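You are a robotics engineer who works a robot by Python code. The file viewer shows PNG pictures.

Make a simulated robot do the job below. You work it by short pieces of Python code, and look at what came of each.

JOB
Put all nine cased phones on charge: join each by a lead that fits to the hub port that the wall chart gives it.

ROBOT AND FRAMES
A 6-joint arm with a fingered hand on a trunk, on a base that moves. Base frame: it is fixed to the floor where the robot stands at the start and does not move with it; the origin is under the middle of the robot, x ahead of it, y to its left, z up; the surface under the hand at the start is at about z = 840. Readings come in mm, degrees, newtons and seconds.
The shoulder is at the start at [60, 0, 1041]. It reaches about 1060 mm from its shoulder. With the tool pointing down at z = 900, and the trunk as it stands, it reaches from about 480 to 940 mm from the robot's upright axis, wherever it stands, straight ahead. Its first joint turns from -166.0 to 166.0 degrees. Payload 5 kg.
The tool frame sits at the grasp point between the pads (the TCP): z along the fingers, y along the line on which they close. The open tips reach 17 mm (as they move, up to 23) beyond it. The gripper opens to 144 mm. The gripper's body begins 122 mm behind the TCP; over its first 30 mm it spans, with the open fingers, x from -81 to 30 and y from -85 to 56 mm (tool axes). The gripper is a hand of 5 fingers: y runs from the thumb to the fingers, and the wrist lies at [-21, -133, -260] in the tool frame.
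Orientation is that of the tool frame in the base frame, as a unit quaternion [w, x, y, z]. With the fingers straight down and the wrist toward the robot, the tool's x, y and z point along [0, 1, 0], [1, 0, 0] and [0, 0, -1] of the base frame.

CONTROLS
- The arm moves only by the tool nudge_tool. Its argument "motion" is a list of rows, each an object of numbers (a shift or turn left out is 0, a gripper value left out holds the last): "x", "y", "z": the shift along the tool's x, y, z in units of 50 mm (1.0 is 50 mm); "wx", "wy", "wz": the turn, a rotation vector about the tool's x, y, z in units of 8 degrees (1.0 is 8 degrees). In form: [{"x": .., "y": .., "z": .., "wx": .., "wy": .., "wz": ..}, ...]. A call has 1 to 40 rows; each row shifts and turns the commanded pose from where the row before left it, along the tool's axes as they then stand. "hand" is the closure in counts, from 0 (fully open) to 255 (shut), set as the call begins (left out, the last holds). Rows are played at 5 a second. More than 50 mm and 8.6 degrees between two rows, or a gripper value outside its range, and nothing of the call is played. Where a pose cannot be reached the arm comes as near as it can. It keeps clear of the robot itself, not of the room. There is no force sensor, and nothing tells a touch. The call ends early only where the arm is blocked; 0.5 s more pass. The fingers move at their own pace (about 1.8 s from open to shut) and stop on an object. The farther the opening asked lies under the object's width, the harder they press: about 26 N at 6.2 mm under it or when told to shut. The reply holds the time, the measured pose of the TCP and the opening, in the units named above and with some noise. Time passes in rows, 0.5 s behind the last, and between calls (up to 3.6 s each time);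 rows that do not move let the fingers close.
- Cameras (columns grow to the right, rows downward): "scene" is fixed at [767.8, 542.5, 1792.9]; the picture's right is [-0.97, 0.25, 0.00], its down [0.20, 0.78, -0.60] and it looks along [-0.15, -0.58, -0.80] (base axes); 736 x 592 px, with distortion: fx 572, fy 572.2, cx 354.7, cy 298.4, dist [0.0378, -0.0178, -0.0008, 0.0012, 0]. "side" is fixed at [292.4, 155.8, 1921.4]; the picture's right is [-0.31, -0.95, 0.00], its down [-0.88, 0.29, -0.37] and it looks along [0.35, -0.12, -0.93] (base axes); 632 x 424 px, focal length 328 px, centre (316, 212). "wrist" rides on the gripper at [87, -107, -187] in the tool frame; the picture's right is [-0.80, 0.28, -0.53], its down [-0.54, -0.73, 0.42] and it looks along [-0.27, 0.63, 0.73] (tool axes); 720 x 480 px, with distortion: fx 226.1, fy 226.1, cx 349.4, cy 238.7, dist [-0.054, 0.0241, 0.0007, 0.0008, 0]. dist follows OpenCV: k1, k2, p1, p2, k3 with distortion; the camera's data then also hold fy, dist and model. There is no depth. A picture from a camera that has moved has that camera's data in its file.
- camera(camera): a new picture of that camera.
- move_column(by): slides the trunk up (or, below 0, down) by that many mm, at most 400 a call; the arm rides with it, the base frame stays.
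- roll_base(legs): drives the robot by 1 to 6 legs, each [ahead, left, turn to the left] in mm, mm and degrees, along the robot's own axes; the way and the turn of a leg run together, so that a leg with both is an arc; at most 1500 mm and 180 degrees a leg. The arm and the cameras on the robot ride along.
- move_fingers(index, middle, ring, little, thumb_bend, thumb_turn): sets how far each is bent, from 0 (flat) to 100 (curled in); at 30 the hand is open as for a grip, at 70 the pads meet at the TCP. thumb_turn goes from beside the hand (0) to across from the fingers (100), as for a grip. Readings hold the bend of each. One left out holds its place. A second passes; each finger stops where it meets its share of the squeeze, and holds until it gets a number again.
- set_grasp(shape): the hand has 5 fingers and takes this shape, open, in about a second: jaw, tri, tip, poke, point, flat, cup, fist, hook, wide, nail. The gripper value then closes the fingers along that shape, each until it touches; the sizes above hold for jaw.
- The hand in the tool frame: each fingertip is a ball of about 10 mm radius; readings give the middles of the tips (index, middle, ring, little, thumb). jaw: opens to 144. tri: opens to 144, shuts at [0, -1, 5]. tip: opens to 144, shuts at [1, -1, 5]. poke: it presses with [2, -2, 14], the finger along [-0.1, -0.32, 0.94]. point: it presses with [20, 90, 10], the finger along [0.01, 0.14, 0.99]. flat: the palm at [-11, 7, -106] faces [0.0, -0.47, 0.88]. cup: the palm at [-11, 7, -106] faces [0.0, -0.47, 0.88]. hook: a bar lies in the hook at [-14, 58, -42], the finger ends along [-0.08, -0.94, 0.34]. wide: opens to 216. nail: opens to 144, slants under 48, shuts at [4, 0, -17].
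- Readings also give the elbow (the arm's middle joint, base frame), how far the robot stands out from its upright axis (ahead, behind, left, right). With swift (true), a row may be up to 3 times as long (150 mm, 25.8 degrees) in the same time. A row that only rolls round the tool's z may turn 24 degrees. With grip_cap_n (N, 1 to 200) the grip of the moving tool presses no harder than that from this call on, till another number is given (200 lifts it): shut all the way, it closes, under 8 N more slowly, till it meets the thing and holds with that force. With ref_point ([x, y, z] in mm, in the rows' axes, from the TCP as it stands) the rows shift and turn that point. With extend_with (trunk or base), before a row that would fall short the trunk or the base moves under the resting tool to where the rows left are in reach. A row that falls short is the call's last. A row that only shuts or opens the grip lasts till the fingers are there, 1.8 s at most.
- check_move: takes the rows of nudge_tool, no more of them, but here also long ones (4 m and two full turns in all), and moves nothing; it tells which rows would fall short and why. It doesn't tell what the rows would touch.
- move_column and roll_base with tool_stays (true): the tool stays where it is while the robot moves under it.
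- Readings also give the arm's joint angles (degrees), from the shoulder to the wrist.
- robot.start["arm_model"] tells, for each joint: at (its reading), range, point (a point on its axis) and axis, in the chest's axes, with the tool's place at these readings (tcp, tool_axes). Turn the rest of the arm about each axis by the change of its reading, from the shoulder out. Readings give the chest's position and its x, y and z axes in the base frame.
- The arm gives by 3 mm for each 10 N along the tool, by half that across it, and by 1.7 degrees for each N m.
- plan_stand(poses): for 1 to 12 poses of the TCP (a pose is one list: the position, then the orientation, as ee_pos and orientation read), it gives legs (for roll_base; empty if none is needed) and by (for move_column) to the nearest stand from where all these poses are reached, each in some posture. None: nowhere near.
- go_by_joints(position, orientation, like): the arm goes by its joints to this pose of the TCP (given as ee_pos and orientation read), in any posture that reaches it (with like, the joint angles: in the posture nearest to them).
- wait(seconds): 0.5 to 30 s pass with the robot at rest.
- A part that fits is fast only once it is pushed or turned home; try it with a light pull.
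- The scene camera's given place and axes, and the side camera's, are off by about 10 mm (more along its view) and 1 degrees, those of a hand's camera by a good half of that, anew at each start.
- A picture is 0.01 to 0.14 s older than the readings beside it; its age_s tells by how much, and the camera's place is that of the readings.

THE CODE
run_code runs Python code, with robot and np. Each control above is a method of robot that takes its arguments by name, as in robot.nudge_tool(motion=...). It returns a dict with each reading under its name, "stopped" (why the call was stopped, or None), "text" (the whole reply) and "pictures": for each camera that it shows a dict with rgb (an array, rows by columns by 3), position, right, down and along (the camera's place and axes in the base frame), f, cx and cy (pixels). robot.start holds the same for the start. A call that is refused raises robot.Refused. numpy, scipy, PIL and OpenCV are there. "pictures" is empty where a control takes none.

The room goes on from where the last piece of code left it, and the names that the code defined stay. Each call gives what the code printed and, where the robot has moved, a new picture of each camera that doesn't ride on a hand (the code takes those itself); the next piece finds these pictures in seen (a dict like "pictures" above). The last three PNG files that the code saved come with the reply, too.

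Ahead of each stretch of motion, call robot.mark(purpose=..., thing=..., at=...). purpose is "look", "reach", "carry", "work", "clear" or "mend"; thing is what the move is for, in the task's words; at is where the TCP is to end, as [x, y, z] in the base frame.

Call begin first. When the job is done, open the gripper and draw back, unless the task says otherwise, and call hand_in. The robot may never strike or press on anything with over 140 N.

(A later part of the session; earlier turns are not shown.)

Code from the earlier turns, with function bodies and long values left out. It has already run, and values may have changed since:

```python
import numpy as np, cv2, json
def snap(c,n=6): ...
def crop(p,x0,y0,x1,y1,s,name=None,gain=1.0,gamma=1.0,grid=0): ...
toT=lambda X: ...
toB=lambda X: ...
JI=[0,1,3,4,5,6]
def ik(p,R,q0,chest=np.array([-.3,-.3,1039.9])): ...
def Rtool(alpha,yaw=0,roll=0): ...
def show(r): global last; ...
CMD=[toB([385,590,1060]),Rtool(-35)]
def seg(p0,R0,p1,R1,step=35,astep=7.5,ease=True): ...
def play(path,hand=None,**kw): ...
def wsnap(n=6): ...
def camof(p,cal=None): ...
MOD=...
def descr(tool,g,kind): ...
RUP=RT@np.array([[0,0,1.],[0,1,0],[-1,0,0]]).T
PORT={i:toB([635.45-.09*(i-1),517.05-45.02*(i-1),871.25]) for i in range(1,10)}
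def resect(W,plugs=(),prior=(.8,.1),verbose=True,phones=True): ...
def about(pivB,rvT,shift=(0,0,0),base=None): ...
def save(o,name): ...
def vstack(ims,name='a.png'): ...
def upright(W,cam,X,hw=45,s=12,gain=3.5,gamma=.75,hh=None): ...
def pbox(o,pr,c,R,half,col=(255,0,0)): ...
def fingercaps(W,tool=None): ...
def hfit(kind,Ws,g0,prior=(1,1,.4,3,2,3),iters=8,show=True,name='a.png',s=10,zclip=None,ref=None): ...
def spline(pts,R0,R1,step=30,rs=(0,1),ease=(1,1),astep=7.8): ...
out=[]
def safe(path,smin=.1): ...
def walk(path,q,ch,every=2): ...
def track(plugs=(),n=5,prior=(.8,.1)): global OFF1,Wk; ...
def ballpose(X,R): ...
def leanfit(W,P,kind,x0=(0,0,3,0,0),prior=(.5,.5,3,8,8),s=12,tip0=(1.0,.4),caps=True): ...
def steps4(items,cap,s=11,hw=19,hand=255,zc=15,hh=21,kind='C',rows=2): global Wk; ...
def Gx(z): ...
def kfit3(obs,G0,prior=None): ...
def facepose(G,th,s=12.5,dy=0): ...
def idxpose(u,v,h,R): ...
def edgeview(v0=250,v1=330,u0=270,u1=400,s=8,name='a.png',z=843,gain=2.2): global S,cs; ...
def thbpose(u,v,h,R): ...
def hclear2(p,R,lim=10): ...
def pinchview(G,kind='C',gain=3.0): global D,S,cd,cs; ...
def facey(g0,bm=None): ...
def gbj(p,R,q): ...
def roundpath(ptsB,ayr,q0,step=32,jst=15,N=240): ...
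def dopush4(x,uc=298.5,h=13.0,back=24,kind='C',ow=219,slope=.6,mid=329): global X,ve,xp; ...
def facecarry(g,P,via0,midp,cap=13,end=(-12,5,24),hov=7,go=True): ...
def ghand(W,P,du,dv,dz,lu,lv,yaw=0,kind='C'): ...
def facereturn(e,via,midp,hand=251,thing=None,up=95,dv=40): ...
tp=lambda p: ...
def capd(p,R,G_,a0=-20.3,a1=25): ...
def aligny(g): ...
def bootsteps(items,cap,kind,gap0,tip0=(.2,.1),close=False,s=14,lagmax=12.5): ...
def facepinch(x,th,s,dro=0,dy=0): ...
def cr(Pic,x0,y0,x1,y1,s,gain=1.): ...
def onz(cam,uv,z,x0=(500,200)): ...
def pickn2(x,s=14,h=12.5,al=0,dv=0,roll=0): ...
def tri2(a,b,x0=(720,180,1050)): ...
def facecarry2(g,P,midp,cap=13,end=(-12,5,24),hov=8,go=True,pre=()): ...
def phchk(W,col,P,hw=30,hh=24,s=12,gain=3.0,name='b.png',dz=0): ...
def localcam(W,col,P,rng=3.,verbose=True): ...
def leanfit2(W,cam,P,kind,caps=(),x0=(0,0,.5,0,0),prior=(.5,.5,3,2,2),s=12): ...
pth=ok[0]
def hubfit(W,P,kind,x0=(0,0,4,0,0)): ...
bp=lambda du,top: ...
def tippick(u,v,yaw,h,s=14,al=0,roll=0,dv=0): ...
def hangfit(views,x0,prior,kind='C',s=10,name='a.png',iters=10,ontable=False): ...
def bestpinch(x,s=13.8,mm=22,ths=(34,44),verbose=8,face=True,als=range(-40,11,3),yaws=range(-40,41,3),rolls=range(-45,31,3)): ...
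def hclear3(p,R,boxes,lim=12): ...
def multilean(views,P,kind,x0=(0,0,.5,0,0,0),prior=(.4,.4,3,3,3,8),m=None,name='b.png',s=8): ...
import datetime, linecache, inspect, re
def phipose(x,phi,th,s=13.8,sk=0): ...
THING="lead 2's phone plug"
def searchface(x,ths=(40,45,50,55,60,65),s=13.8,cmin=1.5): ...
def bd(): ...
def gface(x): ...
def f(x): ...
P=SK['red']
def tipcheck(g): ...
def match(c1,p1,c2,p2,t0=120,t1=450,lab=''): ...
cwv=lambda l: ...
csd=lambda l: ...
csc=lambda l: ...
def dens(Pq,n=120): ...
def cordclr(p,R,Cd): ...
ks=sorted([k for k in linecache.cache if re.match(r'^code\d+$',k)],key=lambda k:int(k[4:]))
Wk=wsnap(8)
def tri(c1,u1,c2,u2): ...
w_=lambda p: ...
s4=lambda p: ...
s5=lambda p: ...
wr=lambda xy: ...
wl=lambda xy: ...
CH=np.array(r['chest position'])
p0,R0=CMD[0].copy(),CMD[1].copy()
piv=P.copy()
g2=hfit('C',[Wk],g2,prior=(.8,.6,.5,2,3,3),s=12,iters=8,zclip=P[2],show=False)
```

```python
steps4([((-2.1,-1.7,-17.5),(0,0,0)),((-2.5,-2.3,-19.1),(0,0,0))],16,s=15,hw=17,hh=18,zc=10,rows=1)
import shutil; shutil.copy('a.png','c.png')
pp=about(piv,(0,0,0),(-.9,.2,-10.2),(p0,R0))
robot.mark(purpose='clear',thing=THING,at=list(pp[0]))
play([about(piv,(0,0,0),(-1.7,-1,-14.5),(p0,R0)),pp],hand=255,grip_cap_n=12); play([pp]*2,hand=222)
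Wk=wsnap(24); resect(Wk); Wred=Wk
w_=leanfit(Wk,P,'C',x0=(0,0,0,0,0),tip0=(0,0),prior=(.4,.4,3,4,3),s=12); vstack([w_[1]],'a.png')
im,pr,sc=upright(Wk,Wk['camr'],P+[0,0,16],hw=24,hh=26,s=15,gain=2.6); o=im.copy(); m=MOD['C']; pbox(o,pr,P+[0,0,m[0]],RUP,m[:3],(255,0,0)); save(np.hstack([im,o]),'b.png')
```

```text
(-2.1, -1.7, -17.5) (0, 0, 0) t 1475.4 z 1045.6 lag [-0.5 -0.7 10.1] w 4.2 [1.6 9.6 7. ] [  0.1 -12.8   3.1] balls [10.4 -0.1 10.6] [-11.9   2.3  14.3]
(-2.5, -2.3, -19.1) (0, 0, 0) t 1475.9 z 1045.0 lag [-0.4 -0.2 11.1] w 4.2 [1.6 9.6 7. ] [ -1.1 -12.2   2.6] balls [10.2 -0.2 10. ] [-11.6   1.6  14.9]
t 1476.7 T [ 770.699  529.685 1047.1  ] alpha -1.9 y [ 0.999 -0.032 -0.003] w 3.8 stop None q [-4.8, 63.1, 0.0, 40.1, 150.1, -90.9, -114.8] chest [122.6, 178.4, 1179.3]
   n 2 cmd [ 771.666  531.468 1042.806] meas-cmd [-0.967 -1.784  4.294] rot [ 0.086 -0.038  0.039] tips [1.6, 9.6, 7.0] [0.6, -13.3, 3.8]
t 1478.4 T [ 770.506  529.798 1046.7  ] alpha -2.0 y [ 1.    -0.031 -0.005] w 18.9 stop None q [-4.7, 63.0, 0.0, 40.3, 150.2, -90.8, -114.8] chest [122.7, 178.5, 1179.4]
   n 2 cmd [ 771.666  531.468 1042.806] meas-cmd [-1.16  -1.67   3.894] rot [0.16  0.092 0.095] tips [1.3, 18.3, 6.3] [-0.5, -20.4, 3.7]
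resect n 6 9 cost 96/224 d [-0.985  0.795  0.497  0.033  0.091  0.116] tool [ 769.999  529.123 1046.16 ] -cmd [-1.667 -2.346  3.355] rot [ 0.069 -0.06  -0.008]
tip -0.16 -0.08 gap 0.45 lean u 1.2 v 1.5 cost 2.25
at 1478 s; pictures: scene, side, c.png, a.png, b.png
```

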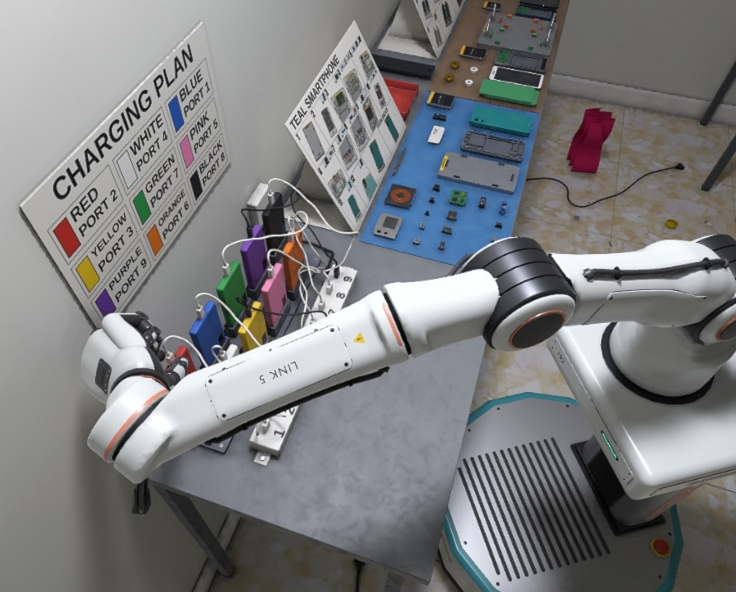

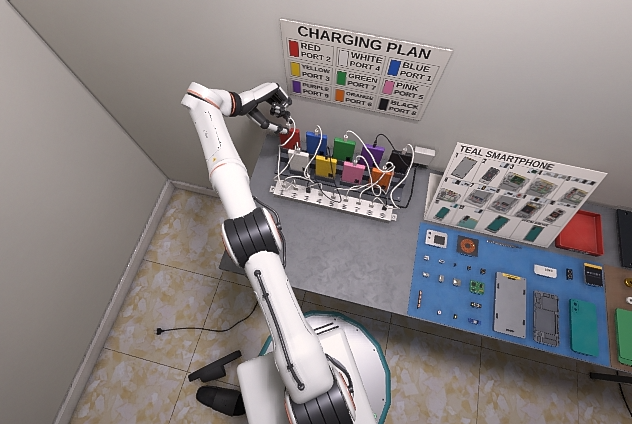

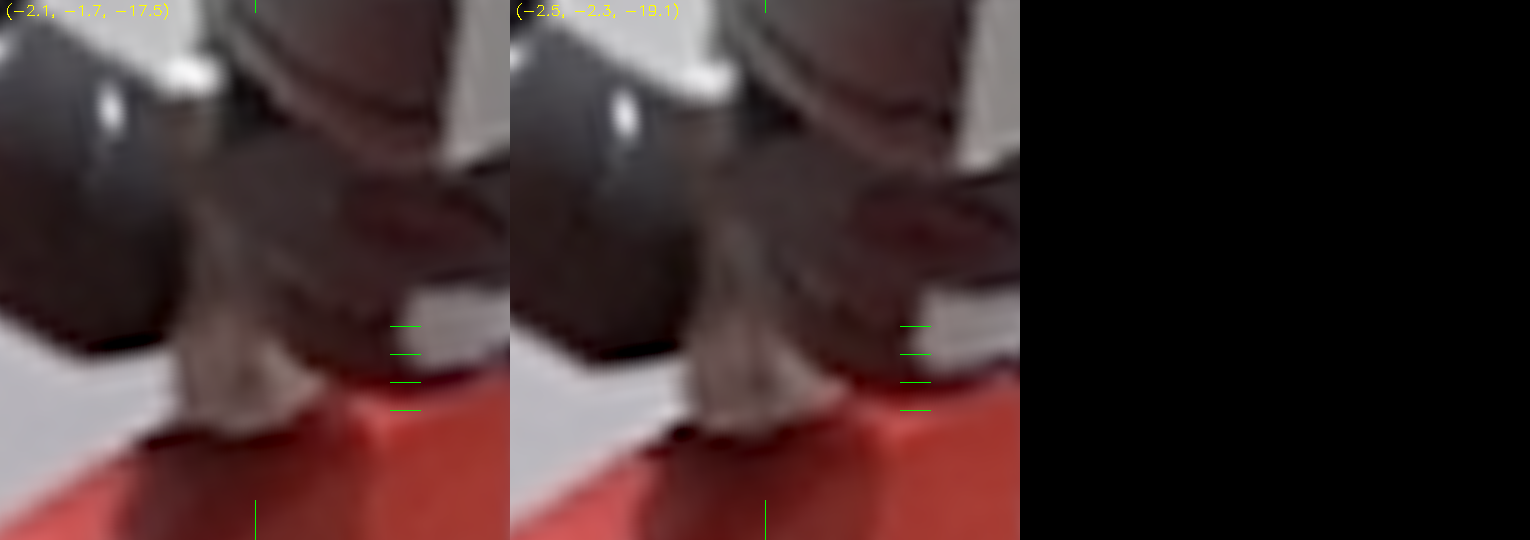

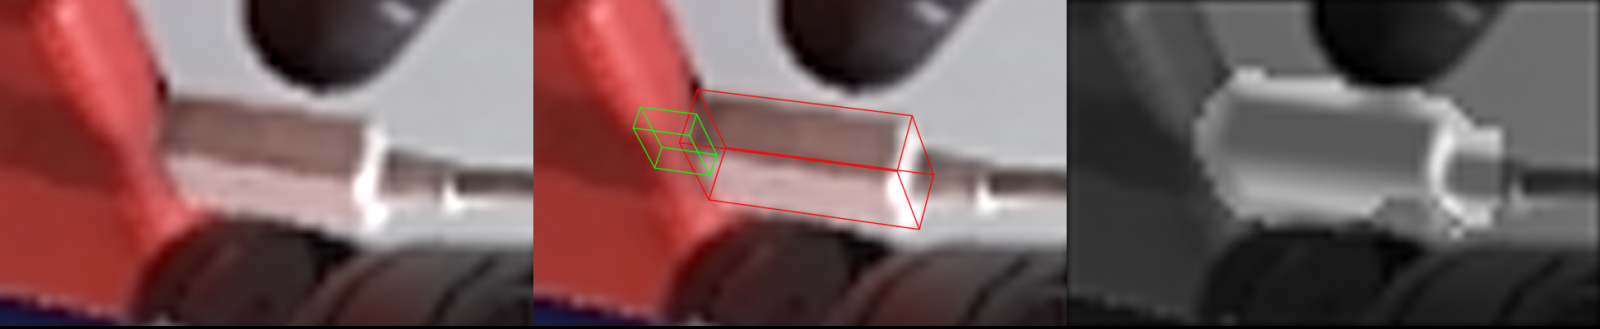

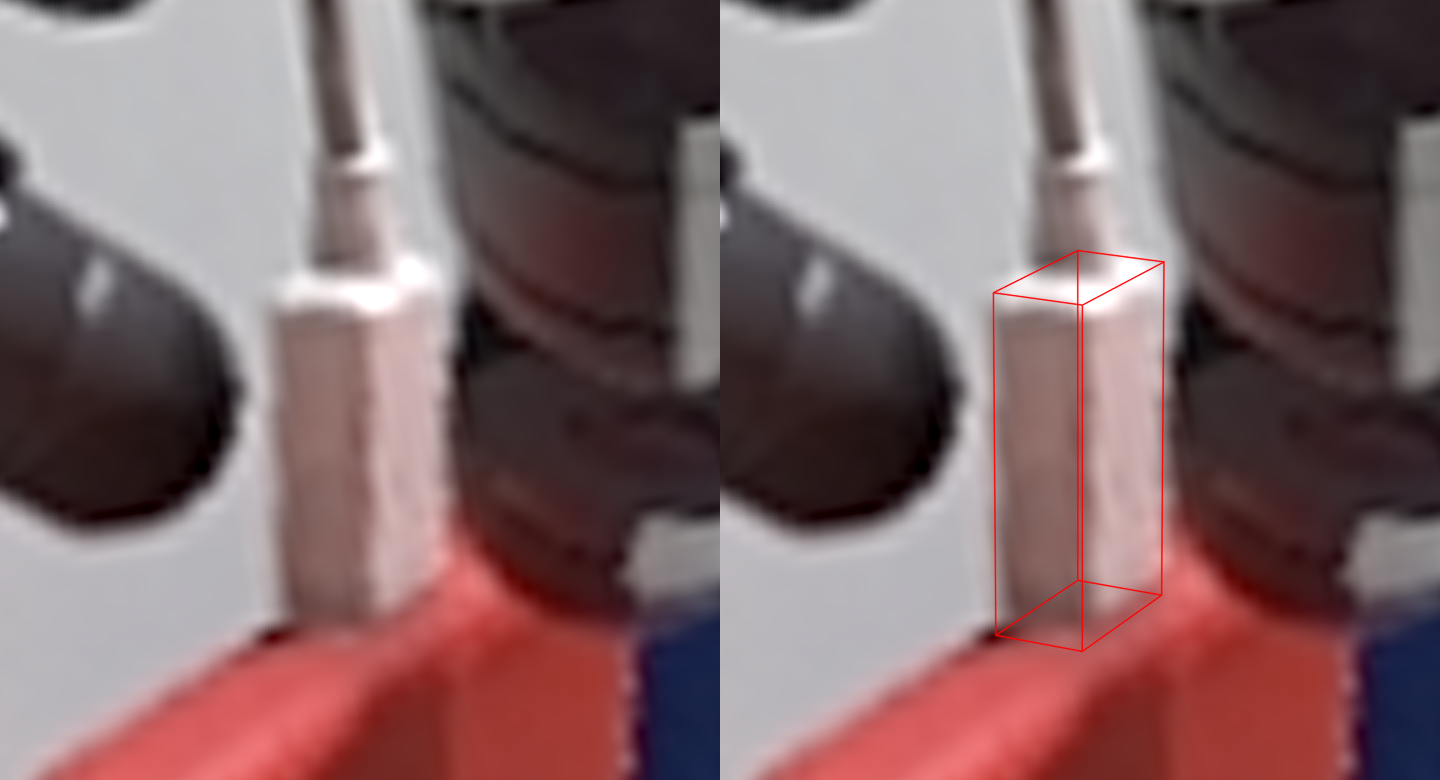

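```python
cl,Xs=localcam(Wk,'red',P,rng=1.5,verbose=False); print('local',toT(cl.pos-Wk['camr'].pos).round(2)); leanfit2(Wk,cl,P,'C',caps=fingercaps(Wk),prior=(.4,.4,3,3,3))
S=snap('scene',10); cs=camof(S); D=snap('side',10); cd=camof(D)
save(crop(Wk,40,140,520,480,3.6,gain=2.0),'a.png')
save(np.hstack([crop(S,90,290,300,470,4.5),crop(D,245,80,345,200,6.75)]),'b.png')
print([(i,np.ravel(Wk['camr'].proj(PORT[i]+[0,0,12])).round().tolist(),int(np.linalg.norm(PORT[i]-Wk['camr'].pos))) for i in range(1,10)])
hy=[k for k in ks if "press(P" in ''.join(linecache.cache[k][2])]; print(hy[-6:])
i0=ks.index(hy[-1])
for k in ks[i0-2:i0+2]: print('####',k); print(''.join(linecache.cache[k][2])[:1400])
```

```text
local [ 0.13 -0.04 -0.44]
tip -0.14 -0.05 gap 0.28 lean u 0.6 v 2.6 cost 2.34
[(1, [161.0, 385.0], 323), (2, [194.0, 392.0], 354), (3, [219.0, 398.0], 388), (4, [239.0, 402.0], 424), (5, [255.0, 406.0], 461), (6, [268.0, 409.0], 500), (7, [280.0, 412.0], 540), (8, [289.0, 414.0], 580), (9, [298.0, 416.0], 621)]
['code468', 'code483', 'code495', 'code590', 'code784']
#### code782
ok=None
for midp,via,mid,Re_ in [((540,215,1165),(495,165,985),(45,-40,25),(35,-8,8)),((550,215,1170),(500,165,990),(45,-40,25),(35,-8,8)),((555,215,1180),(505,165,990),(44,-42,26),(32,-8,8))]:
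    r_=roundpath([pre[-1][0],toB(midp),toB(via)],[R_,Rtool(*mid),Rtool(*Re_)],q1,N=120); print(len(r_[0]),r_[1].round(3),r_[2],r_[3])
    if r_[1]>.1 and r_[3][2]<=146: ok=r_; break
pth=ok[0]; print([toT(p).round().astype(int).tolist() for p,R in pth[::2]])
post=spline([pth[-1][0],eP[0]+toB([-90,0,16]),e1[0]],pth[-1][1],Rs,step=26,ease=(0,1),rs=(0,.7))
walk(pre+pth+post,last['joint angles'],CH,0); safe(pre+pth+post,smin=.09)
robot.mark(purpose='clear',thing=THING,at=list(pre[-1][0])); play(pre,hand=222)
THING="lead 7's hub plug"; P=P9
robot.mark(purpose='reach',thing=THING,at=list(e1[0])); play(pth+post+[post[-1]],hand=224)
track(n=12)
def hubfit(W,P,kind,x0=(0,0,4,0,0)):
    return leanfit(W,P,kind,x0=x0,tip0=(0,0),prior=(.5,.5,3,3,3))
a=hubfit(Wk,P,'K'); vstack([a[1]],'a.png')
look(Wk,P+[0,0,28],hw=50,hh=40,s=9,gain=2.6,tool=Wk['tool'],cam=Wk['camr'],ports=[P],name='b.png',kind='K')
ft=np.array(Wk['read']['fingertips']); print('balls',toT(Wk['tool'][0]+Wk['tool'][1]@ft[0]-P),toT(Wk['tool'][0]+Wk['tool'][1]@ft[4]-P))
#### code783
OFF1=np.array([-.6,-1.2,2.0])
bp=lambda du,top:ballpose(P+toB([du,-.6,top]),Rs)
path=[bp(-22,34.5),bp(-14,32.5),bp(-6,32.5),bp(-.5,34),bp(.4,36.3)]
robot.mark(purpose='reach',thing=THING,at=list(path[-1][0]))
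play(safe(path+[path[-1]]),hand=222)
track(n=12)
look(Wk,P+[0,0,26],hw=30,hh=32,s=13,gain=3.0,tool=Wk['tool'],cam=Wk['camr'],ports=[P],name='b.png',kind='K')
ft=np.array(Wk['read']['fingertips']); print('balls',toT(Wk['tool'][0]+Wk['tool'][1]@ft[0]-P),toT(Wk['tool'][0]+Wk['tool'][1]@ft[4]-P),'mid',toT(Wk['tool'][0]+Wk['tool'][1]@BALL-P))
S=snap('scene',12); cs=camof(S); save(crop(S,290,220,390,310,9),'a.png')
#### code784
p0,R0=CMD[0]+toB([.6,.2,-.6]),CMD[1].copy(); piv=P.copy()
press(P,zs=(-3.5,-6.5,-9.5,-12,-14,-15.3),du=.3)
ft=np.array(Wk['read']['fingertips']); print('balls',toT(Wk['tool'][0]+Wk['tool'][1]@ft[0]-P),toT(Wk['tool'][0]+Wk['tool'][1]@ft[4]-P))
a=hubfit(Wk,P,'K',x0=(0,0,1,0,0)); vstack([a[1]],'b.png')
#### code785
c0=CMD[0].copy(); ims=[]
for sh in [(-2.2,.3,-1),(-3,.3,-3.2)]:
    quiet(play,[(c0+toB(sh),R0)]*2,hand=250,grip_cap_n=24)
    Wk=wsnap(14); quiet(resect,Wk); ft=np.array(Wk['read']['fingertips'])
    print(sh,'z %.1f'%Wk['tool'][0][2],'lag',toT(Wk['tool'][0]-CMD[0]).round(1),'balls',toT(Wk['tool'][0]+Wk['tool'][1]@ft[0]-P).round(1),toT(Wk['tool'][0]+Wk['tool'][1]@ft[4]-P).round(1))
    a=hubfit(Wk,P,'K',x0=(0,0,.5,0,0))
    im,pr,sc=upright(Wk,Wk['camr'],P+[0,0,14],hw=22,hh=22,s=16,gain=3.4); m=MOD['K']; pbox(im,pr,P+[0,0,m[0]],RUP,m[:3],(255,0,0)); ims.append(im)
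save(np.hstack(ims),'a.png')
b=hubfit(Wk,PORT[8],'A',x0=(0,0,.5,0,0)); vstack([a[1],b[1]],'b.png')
at 1478 s; pictures: a.png, b.png
```

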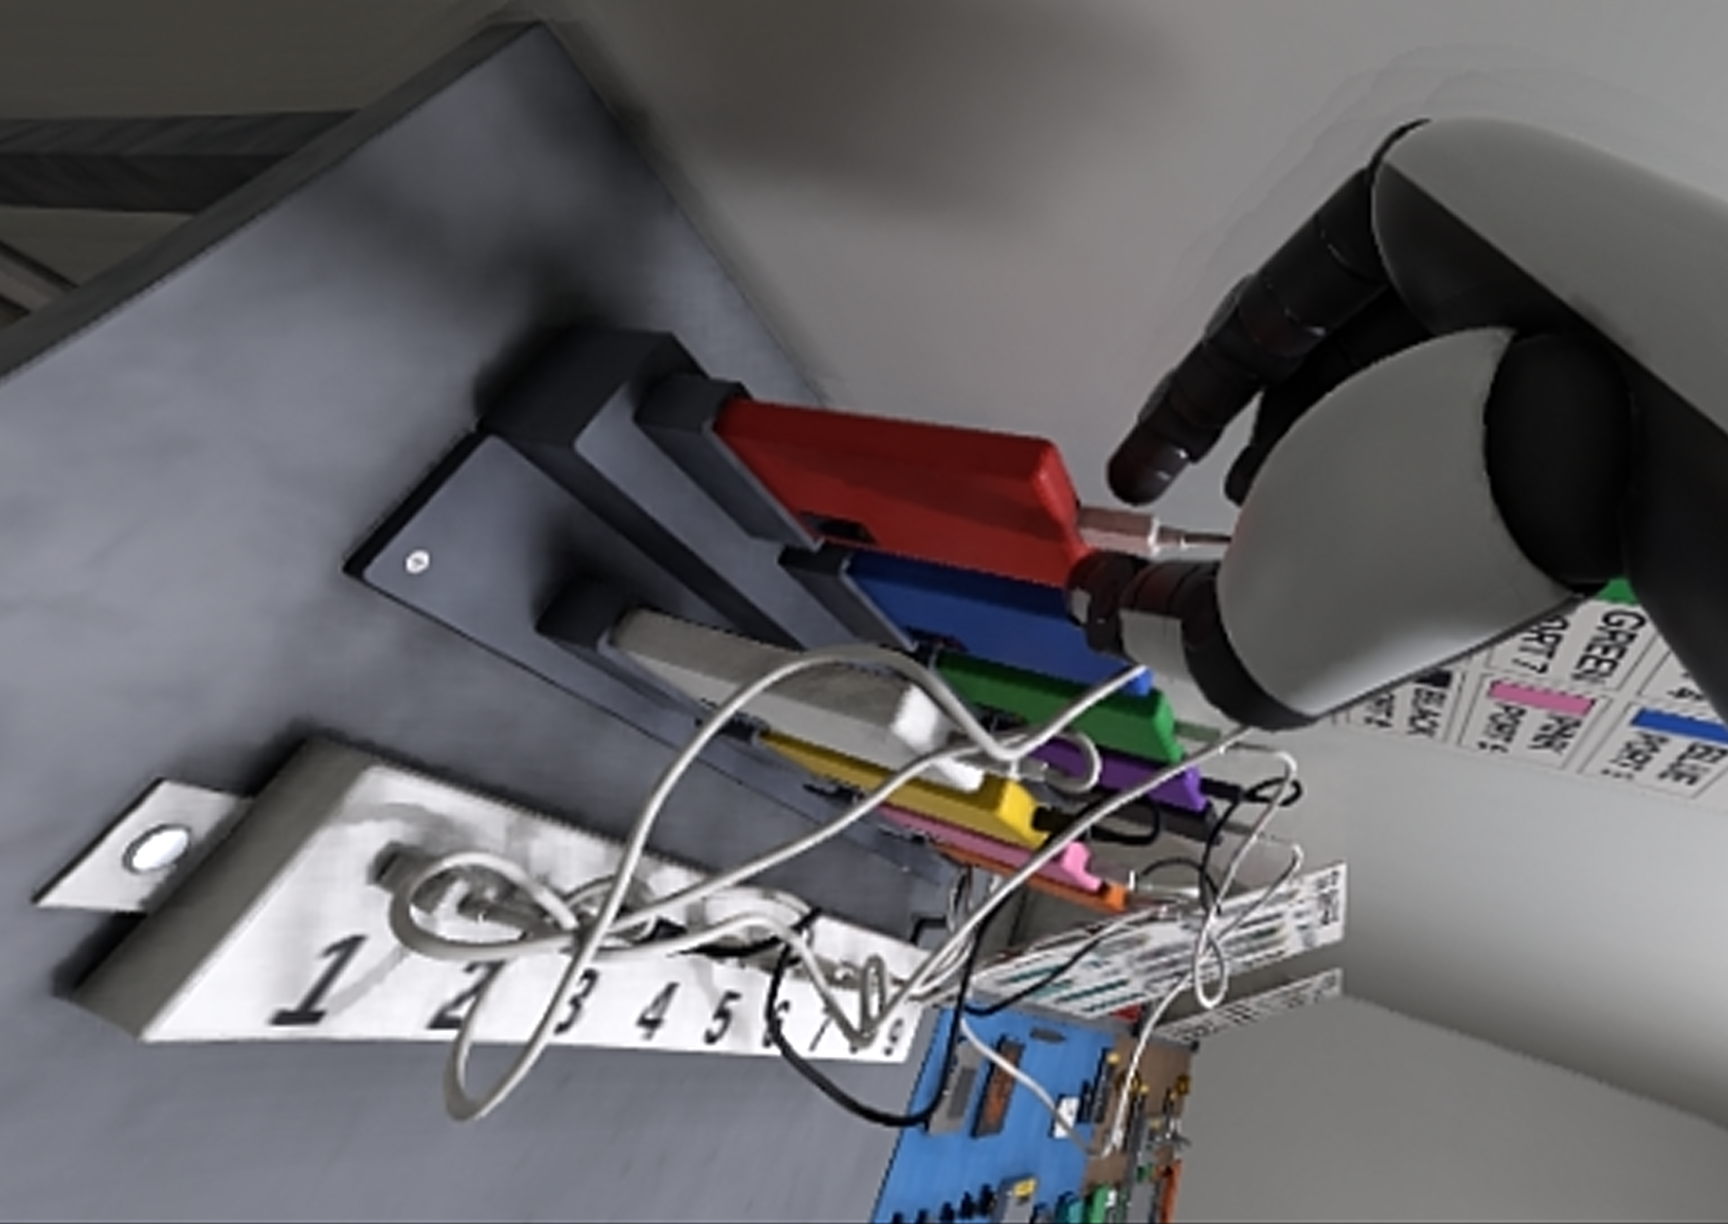

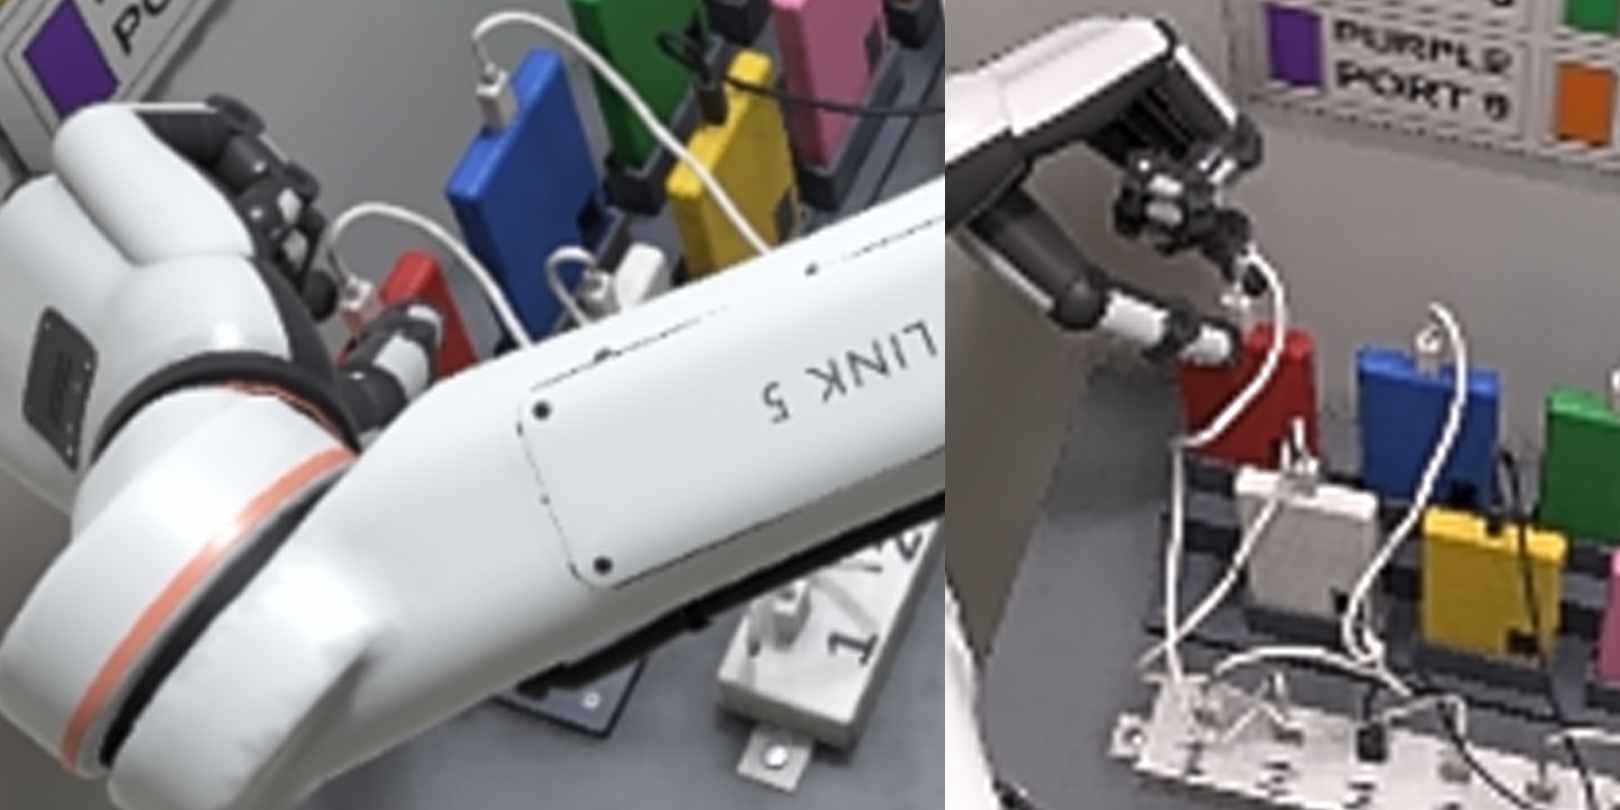

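```python
c0,R_=CMD[0].copy(),CMD[1].copy(); qn=np.array(last['joint angles'],float); OFF1=np.array([-1.2,-4.,3.])
pre=spline([c0,c0+toB([0,10,10]),c0+toB([-4,22,40]),c0+toB([-22,28,78])],R_,R_,step=18,ease=(1,0)); q1=walk(pre,qn,CH,0)
Rs=Rtool(48,-4,5); e1=ballpose(PORT[1]+toB([-85,-22,48]),Rs); ok=None
for midp,via,mid,Re_ in [((635,530,1150),(545,490,1010),(44,-48,28),(40,-12,12)),((640,530,1155),(550,490,1020),(45,-42,26),(38,-12,14)),((640,540,1150),(555,500,1010),(42,-45,30),(40,-14,18))]:
    r_=roundpath([pre[-1][0],toB(midp),toB(via)],[R_,Rtool(*mid),Rtool(*Re_)],q1,N=120); post=spline([r_[0][-1][0],e1[0]+toB([-6,0,40]),e1[0]],r_[0][-1][1],Rs,step=20,ease=(0,1),rs=(0,.9))
    q=r_[4].copy(); mx=0; sm=9
    for p_,R2_ in post: q,_,s_=ik(p_,R2_,q,CH); mx=max(mx,q[JI][2]); sm=min(sm,s_)
    print(len(r_[0]),r_[1].round(3),r_[2],r_[3],'post',q[JI].round(),round(mx),round(sm,2))
    if r_[1]>.1 and sm>.1 and max(r_[3][2],mx)<=144.5: ok=r_; break
eP=ballpose(PORT[1]+toB([.4,-.6,36.3]),Rtool(55,-.5,5)); print('press pose',ik(*eP,q,CH)[0][JI].round())
pth=ok[0]; print([toT(p).round().astype(int).tolist() for p,R in pth[::2]])
walk(pre+pth+post,qn,CH,0); safe(pre+pth+post,smin=.09)
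robot.mark(purpose='clear',thing=THING,at=list(pre[-1][0])); play(pre,hand=222)
THING="lead 1's hub plug"; P=PORT[1]
robot.mark(purpose='reach',thing=THING,at=list(e1[0])); play(pth+post+[post[-1]],hand=224)
track(n=24); Wh=Wk; out=[]
for i in (1,2,3,4):
    print(i,end=' '); out.append(hubfit(Wk,PORT[i],'K' if i==3 else 'A',x0=(0,0,.5,0,0))[1])
vstack(out,'a.png')
im,pr,sc=upright(Wk,Wk['camr'],PORT[2]+[0,0,30],hw=110,hh=70,s=7,gain=2.2); save(im,'b.png')
```

```text
min {'slab': 193, 'leg': 404, 'slip': 1060, 'hub': 200, 'ph': 40, 'wall': 12, 'ph2': 4, 'cords': 108, 'base': 894, 'floor': 1049}
17 0.1 [ -10.    3.   28.  -27. -102. -118.] [ 14.  64. 142. 157. -38. -14.] post [ 12.  25. 140. -12. -56. -35.] 142 0.23
18 0.1 [  -9.    2.   28.  -34. -102. -118.] [ 16.  64. 141. 157. -37.  -7.] post [ 12.  25. 140. -12. -56. -35.] 142 0.23
17 0.1 [ -10.    5.   28.  -20. -102. -118.] [ 15.  64. 142. 157. -45. -13.] post [ 12.  25. 140. -12. -56. -35.] 143 0.26
press pose [ 14.  36. 126. -14. -59. -38.]
Traceback (most recent call last):
  File "code893", line 11, in <module>
    pth=ok[0]; print([toT(p).round().astype(int).tolist() for p,R in pth[::2]])
        ~~^^^
TypeError: 'NoneType' object is not subscriptable
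at 1478 s; pictures: none, as the robot has not moved
```

```python
pre=spline([c0,c0+toB([0,8,10]),c0+toB([-5,15,40]),c0+toB([-30,20,76])],R_,R_,step=18,ease=(1,0)); q1=walk(pre,qn,CH,0); ok=None
for midp,via,mid,Re_ in [((635,530,1150),(545,490,1010),(44,-48,28),(40,-12,12)),((640,540,1150),(555,500,1010),(42,-45,30),(40,-14,18))]:
    r_=roundpath([pre[-1][0],toB(midp),toB(via)],[R_,Rtool(*mid),Rtool(*Re_)],q1,N=120); post=spline([r_[0][-1][0],e1[0]+toB([-6,0,40]),e1[0]],r_[0][-1][1],Rs,step=20,ease=(0,1),rs=(0,.9))
    print(len(r_[0]),r_[1].round(3),r_[2],r_[3])
    if r_[1]>.1 and r_[3][2]<=144.5: ok=r_; break
pth=ok[0]; print([toT(p).round().astype(int).tolist() for p,R in pth[::2]])
walk(pre+pth+post,qn,CH,0); safe(pre+pth+post,smin=.09)
robot.mark(purpose='clear',thing=THING,at=list(pre[-1][0])); play(pre,hand=222)
THING="lead 1's hub plug"; P=PORT[1]
robot.mark(purpose='reach',thing=THING,at=list(e1[0])); play(pth+post+[post[-1]],hand=224)
track(n=24); Wh=Wk; out=[]
for i in (1,2,3,4):
    print(i,end=' '); out.append(hubfit(Wk,PORT[i],'K' if i==3 else 'A',x0=(0,0,.5,0,0))[1])
vstack(out,'a.png')
im,pr,sc=upright(Wk,Wk['camr'],PORT[2]+[0,0,30],hw=110,hh=70,s=7,gain=2.2); save(im,'b.png')
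```

```text
min {'slab': 194, 'leg': 406, 'slip': 1060, 'hub': 200, 'ph': 40, 'wall': 12, 'ph2': 5, 'cords': 109, 'base': 895, 'floor': 1049}
16 0.155 [ -10.    3.   37.  -27.  -99. -116.] [ 14.  59. 142. 155. -38. -14.]
[[736, 551, 1123], [716, 547, 1136], [690, 543, 1149], [661, 537, 1156], [630, 528, 1147], [601, 517, 1115], [576, 506, 1073], [554, 495, 1030]]
  min {'slab': 65, 'leg': 185, 'slip': 911, 'hub': 57, 'ph': 40, 'wall': 12, 'ph2': 5, 'cords': -14, 'base': 646, 'floor': 919}
   rows 28 jstep 15 smin 0.13 [ -10.    2.   32.  -27.  -98. -117.] [ 14.  66. 143. 154. -38. -14.] cam z 971
t 1480.1 T [ 739.789  548.757 1122.5  ] alpha -2.1 y [ 0.999 -0.033 -0.004] w 18.9 stop None q [-7.4, 57.0, 0.0, 40.6, 154.1, -97.7, -115.3] chest [122.5, 178.6, 1179.4]
   n 6 cmd [ 741.666  551.468 1118.806] meas-cmd [-1.878 -2.711  3.694] rot [0.138 0.054 0.001] tips [1.3, 18.3, 6.3] [-0.5, -20.4, 3.7]
t 1484.8 T [546.297 497.709 922.8  ] alpha 48.3 y [0.067 0.993 0.095] w 18.8 stop None q [12.6, 24.3, 0.0, 140.9, -12.9, -56.6, -34.5] chest [119.2, 178.2, 1179.4]
   n 23 cmd [548.672 499.924 920.129] meas-cmd [-2.375 -2.215  2.671] rot [ 0.45  -0.106  0.144] tips [1.3, 18.3, 6.3] [-0.5, -20.4, 3.7]
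resect n 10 5 cost 41/113 d [-0.327 -0.511  0.835  0.073  0.011  0.006] tool [547.466 497.234 922.931] -cmd [-1.206 -2.69   2.802] rot [ 0.354 -0.173  0.171]
1 tip 0.27 -0.18 gap 0.84 lean u 2.5 v -0.3 cost 1.20
2 tip 0.12 -0.11 gap 0.06 lean u -0.7 v 1.2 cost 2.31
3 tip -0.09 -0.23 gap 0.36 lean u 0.7 v 0.0 cost 1.74
4 tip -0.06 -0.24 gap 0.25 lean u -1.3 v -0.1 cost 2.14
at 1485 s; pictures: scene, side, a.png, b.png
```

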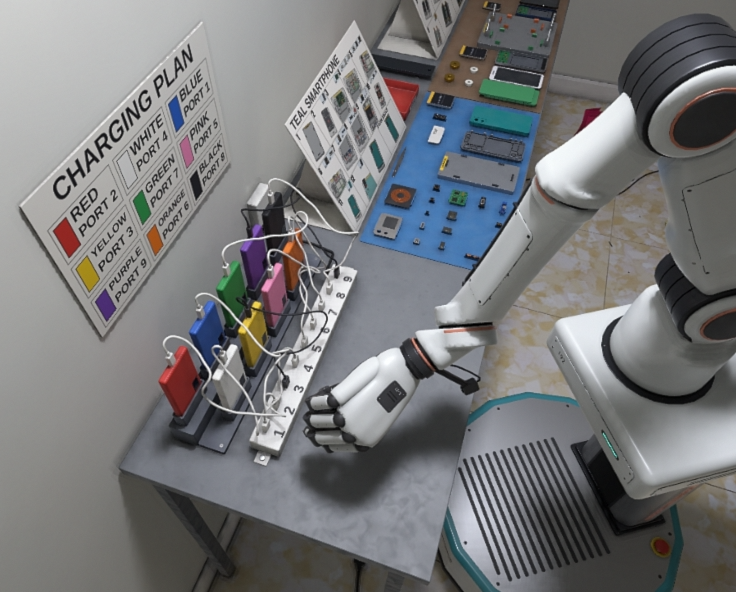

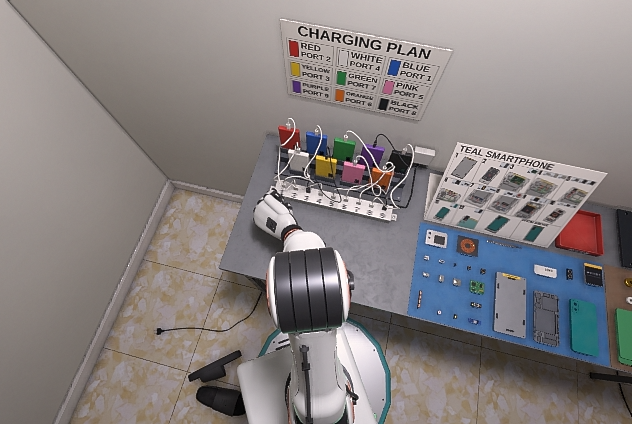

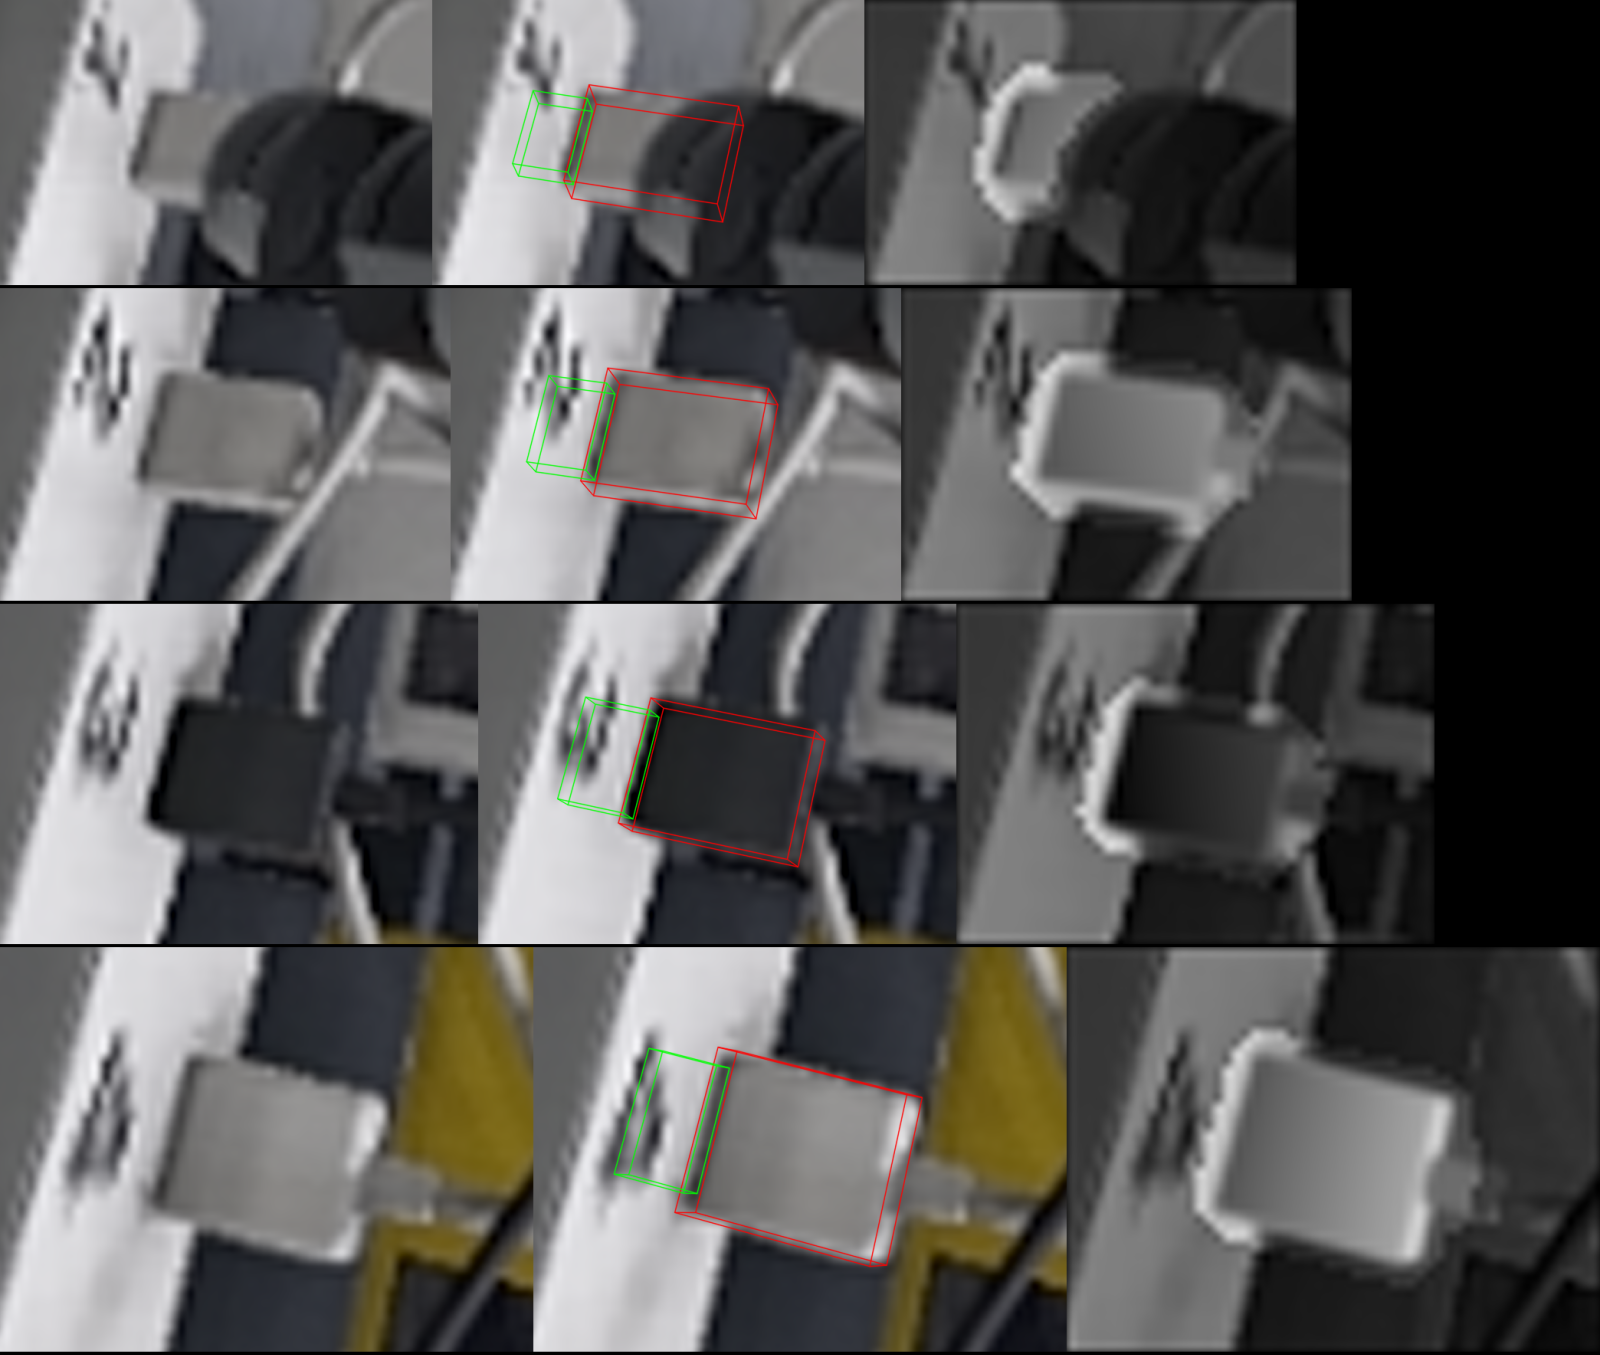

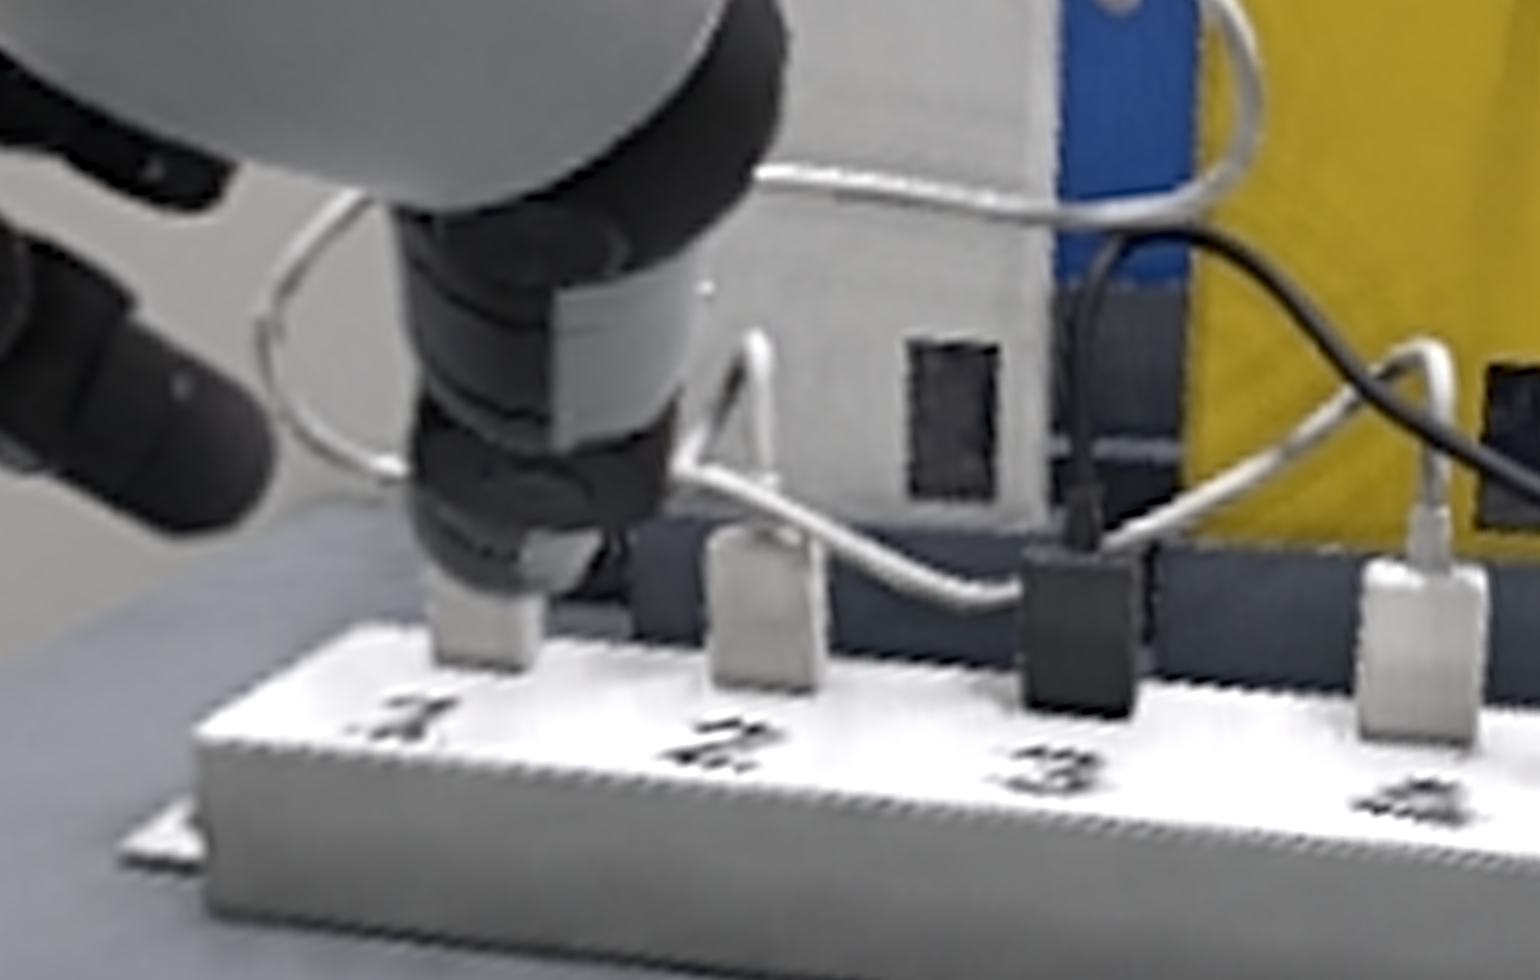

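```python
for i in range(5,10):
    try: print(i,end=' '); hubfit(Wh,PORT[i],'K' if i==9 else 'A',x0=(0,0,.5,0,0))
    except Exception as ex: print('n/a',ex)
c0=CMD[0].copy(); pe=c0+toB([12,30,34])
robot.mark(purpose='look',thing=THING,at=list(pe)); play(safe(seg(c0,CMD[1],pe,CMD[1],step=16)+[(pe,CMD[1])]),hand=224)
track(n=30); Wh2=Wk; out=[]
for i in (1,2,3,4,5):
    print(i,end=' '); out.append(hubfit(Wk,PORT[i],'K' if i==3 else 'A',x0=(0,0,.5,0,0))[1])
vstack(out[:2],'a.png')
im,pr,sc=upright(Wk,Wk['camr'],PORT[2]+toB([0,10,35]),hw=90,hh=65,s=9,gain=2.2)
for i in (1,2,3): m=MOD['K' if i==3 else 'A']; pbox(im,pr,PORT[i]+[0,0,m[0]],RUP,m[:3],(255,0,0))
save(im,'b.png')
```

```text
5 tip -0.15 0.41 gap 0.64 lean u -2.0 v 0.4 cost 2.35
6 n/a cannot reshape array of size 0 into shape (0,300,newaxis)
7 n/a cannot reshape array of size 0 into shape (0,428,newaxis)
8 n/a cannot reshape array of size 0 into shape (0,852,newaxis)
9 n/a cannot reshape array of size 0 into shape (0,0,newaxis)
   rows 5 jstep 3 smin 0.26 [  8.  20. 138. -13. -54. -35.] [ 11.  24. 140. -12. -48. -35.] cam z 978
t 1486.1 T [558.578 526.967 956.1  ] alpha 48.2 y [0.068 0.993 0.093] w 18.8 stop None q [8.6, 19.6, 0.0, 138.3, -13.8, -48.0, -33.8] chest [119.1, 178.3, 1179.4]
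   n 5 cmd [560.672 529.924 954.129] meas-cmd [-2.094 -2.957  1.971] rot [ 0.324 -0.028  0.088] tips [1.3, 18.3, 6.3] [-0.5, -20.4, 3.7]
resect n 7 4 cost 13/91 d [ 1.312  0.613  0.883 -0.018 -0.033  0.037] tool [558.621 527.367 957.407] -cmd [-2.051 -2.557  3.278] rot [ 0.289 -0.018  0.046]
1 tip 0.29 -0.15 gap -0.16 lean u -3.9 v -1.9 cost 2.01
2 tip 0.01 0.13 gap 1.13 lean u 1.7 v 1.3 cost 2.43
3 tip 0.36 -0.29 gap 0.67 lean u 0.6 v 1.2 cost 1.83
4 tip 0.10 0.01 gap 0.45 lean u -1.7 v -0.3 cost 2.46
5 Traceback (most recent call last):
  File "code782", line 13, in hubfit
    return leanfit(W,P,kind,x0=x0,tip0=(0,0),prior=(.5,.5,3,3,3))
  File "code549", line 8, in leanfit
    pv=PV(W,W['camr'],*G(x0),m,caps=fingercaps(W) if caps else (),zclip=P[2])
  File "code38", line 30, in __init__
    s.F=s.down(np.isfinite(s.tf).astype(np.float32)[:,None])[...,0]
        ~~~~~~^^^^^^^^^^^^^^^^^^^^^^^^^^^^^^^^^^^^^^^^^^^^^^
  File "code38", line 32, in down
    A=A.reshape(*s.sh,-1).astype(np.float32); o=cv2.GaussianBlur(A,(0,0),s.sig*s.ss*.87).reshape(*s.sh,-1)
      ~~~~~~~~~^^^^^^^^^^
ValueError: cannot reshape array of size 0 into shape (0,292,newaxis)
at 1486 s; pictures: scene, side
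```

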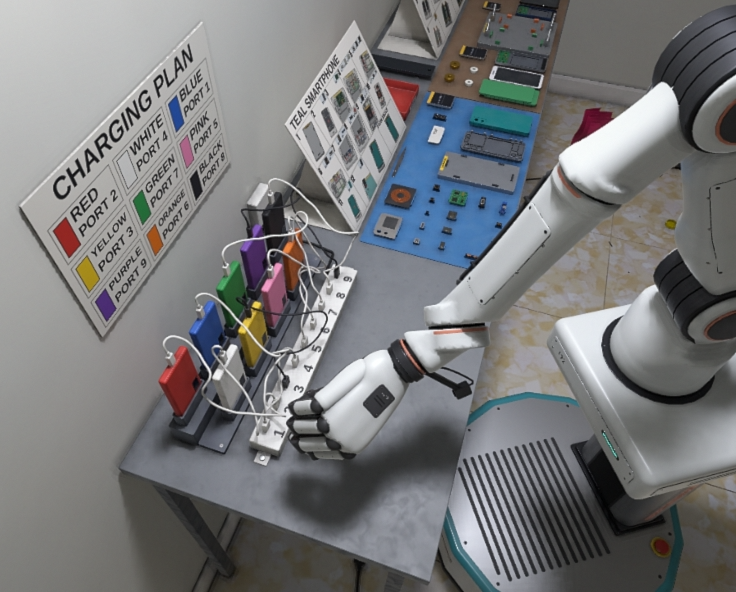

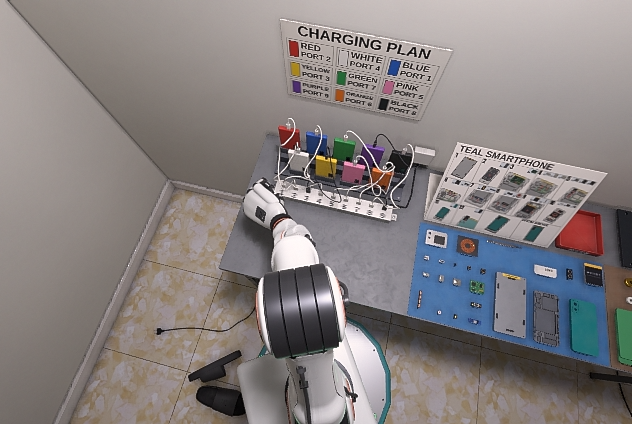

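```python
im,pr,sc=upright(Wk,Wk['camr'],PORT[2]+toB([0,10,35]),hw=90,hh=65,s=9,gain=2.2); save(im,'b.png')
rows=[]
for W_ in (Wh,Wh2):
    ims=[]
    for i in (1,2,3,4):
        m=MOD['K' if i==3 else 'A']; im,pr,sc=upright(W_,W_['camr'],PORT[i]+[0,0,13],hw=14,hh=22,s=16,gain=2.0); pbox(im,pr,PORT[i]+[0,0,m[0]],RUP,m[:3],(255,0,0)); ims.append(im)
    rows.append(np.hstack(ims))
save(np.vstack(rows),'a.png')
for i in (1,2,3,4):
    try: print(i,end=' '); multilean([(Wh,Wh['camr']),(Wh2,Wh2['camr'])],PORT[i],'K' if i==3 else 'A',name='c.png')
    except Exception as ex: print(ex)
```

```text
1 tip 0.04 -0.12 gap 0.88 lean u 1.8 v -1.2 yaw 0.9 cost 2.46
2 tip 0.39 -0.06 gap 1.37 lean u 0.2 v 1.8 yaw 2.5 cost 2.92
3 tip 0.27 -0.29 gap 0.27 lean u 1.8 v 0.6 yaw 0.6 cost 2.12
4 tip -0.36 -0.00 gap 0.31 lean u -0.5 v -0.4 yaw 0.3 cost 2.62
at 1486 s; pictures: b.png, a.png, c.png
```

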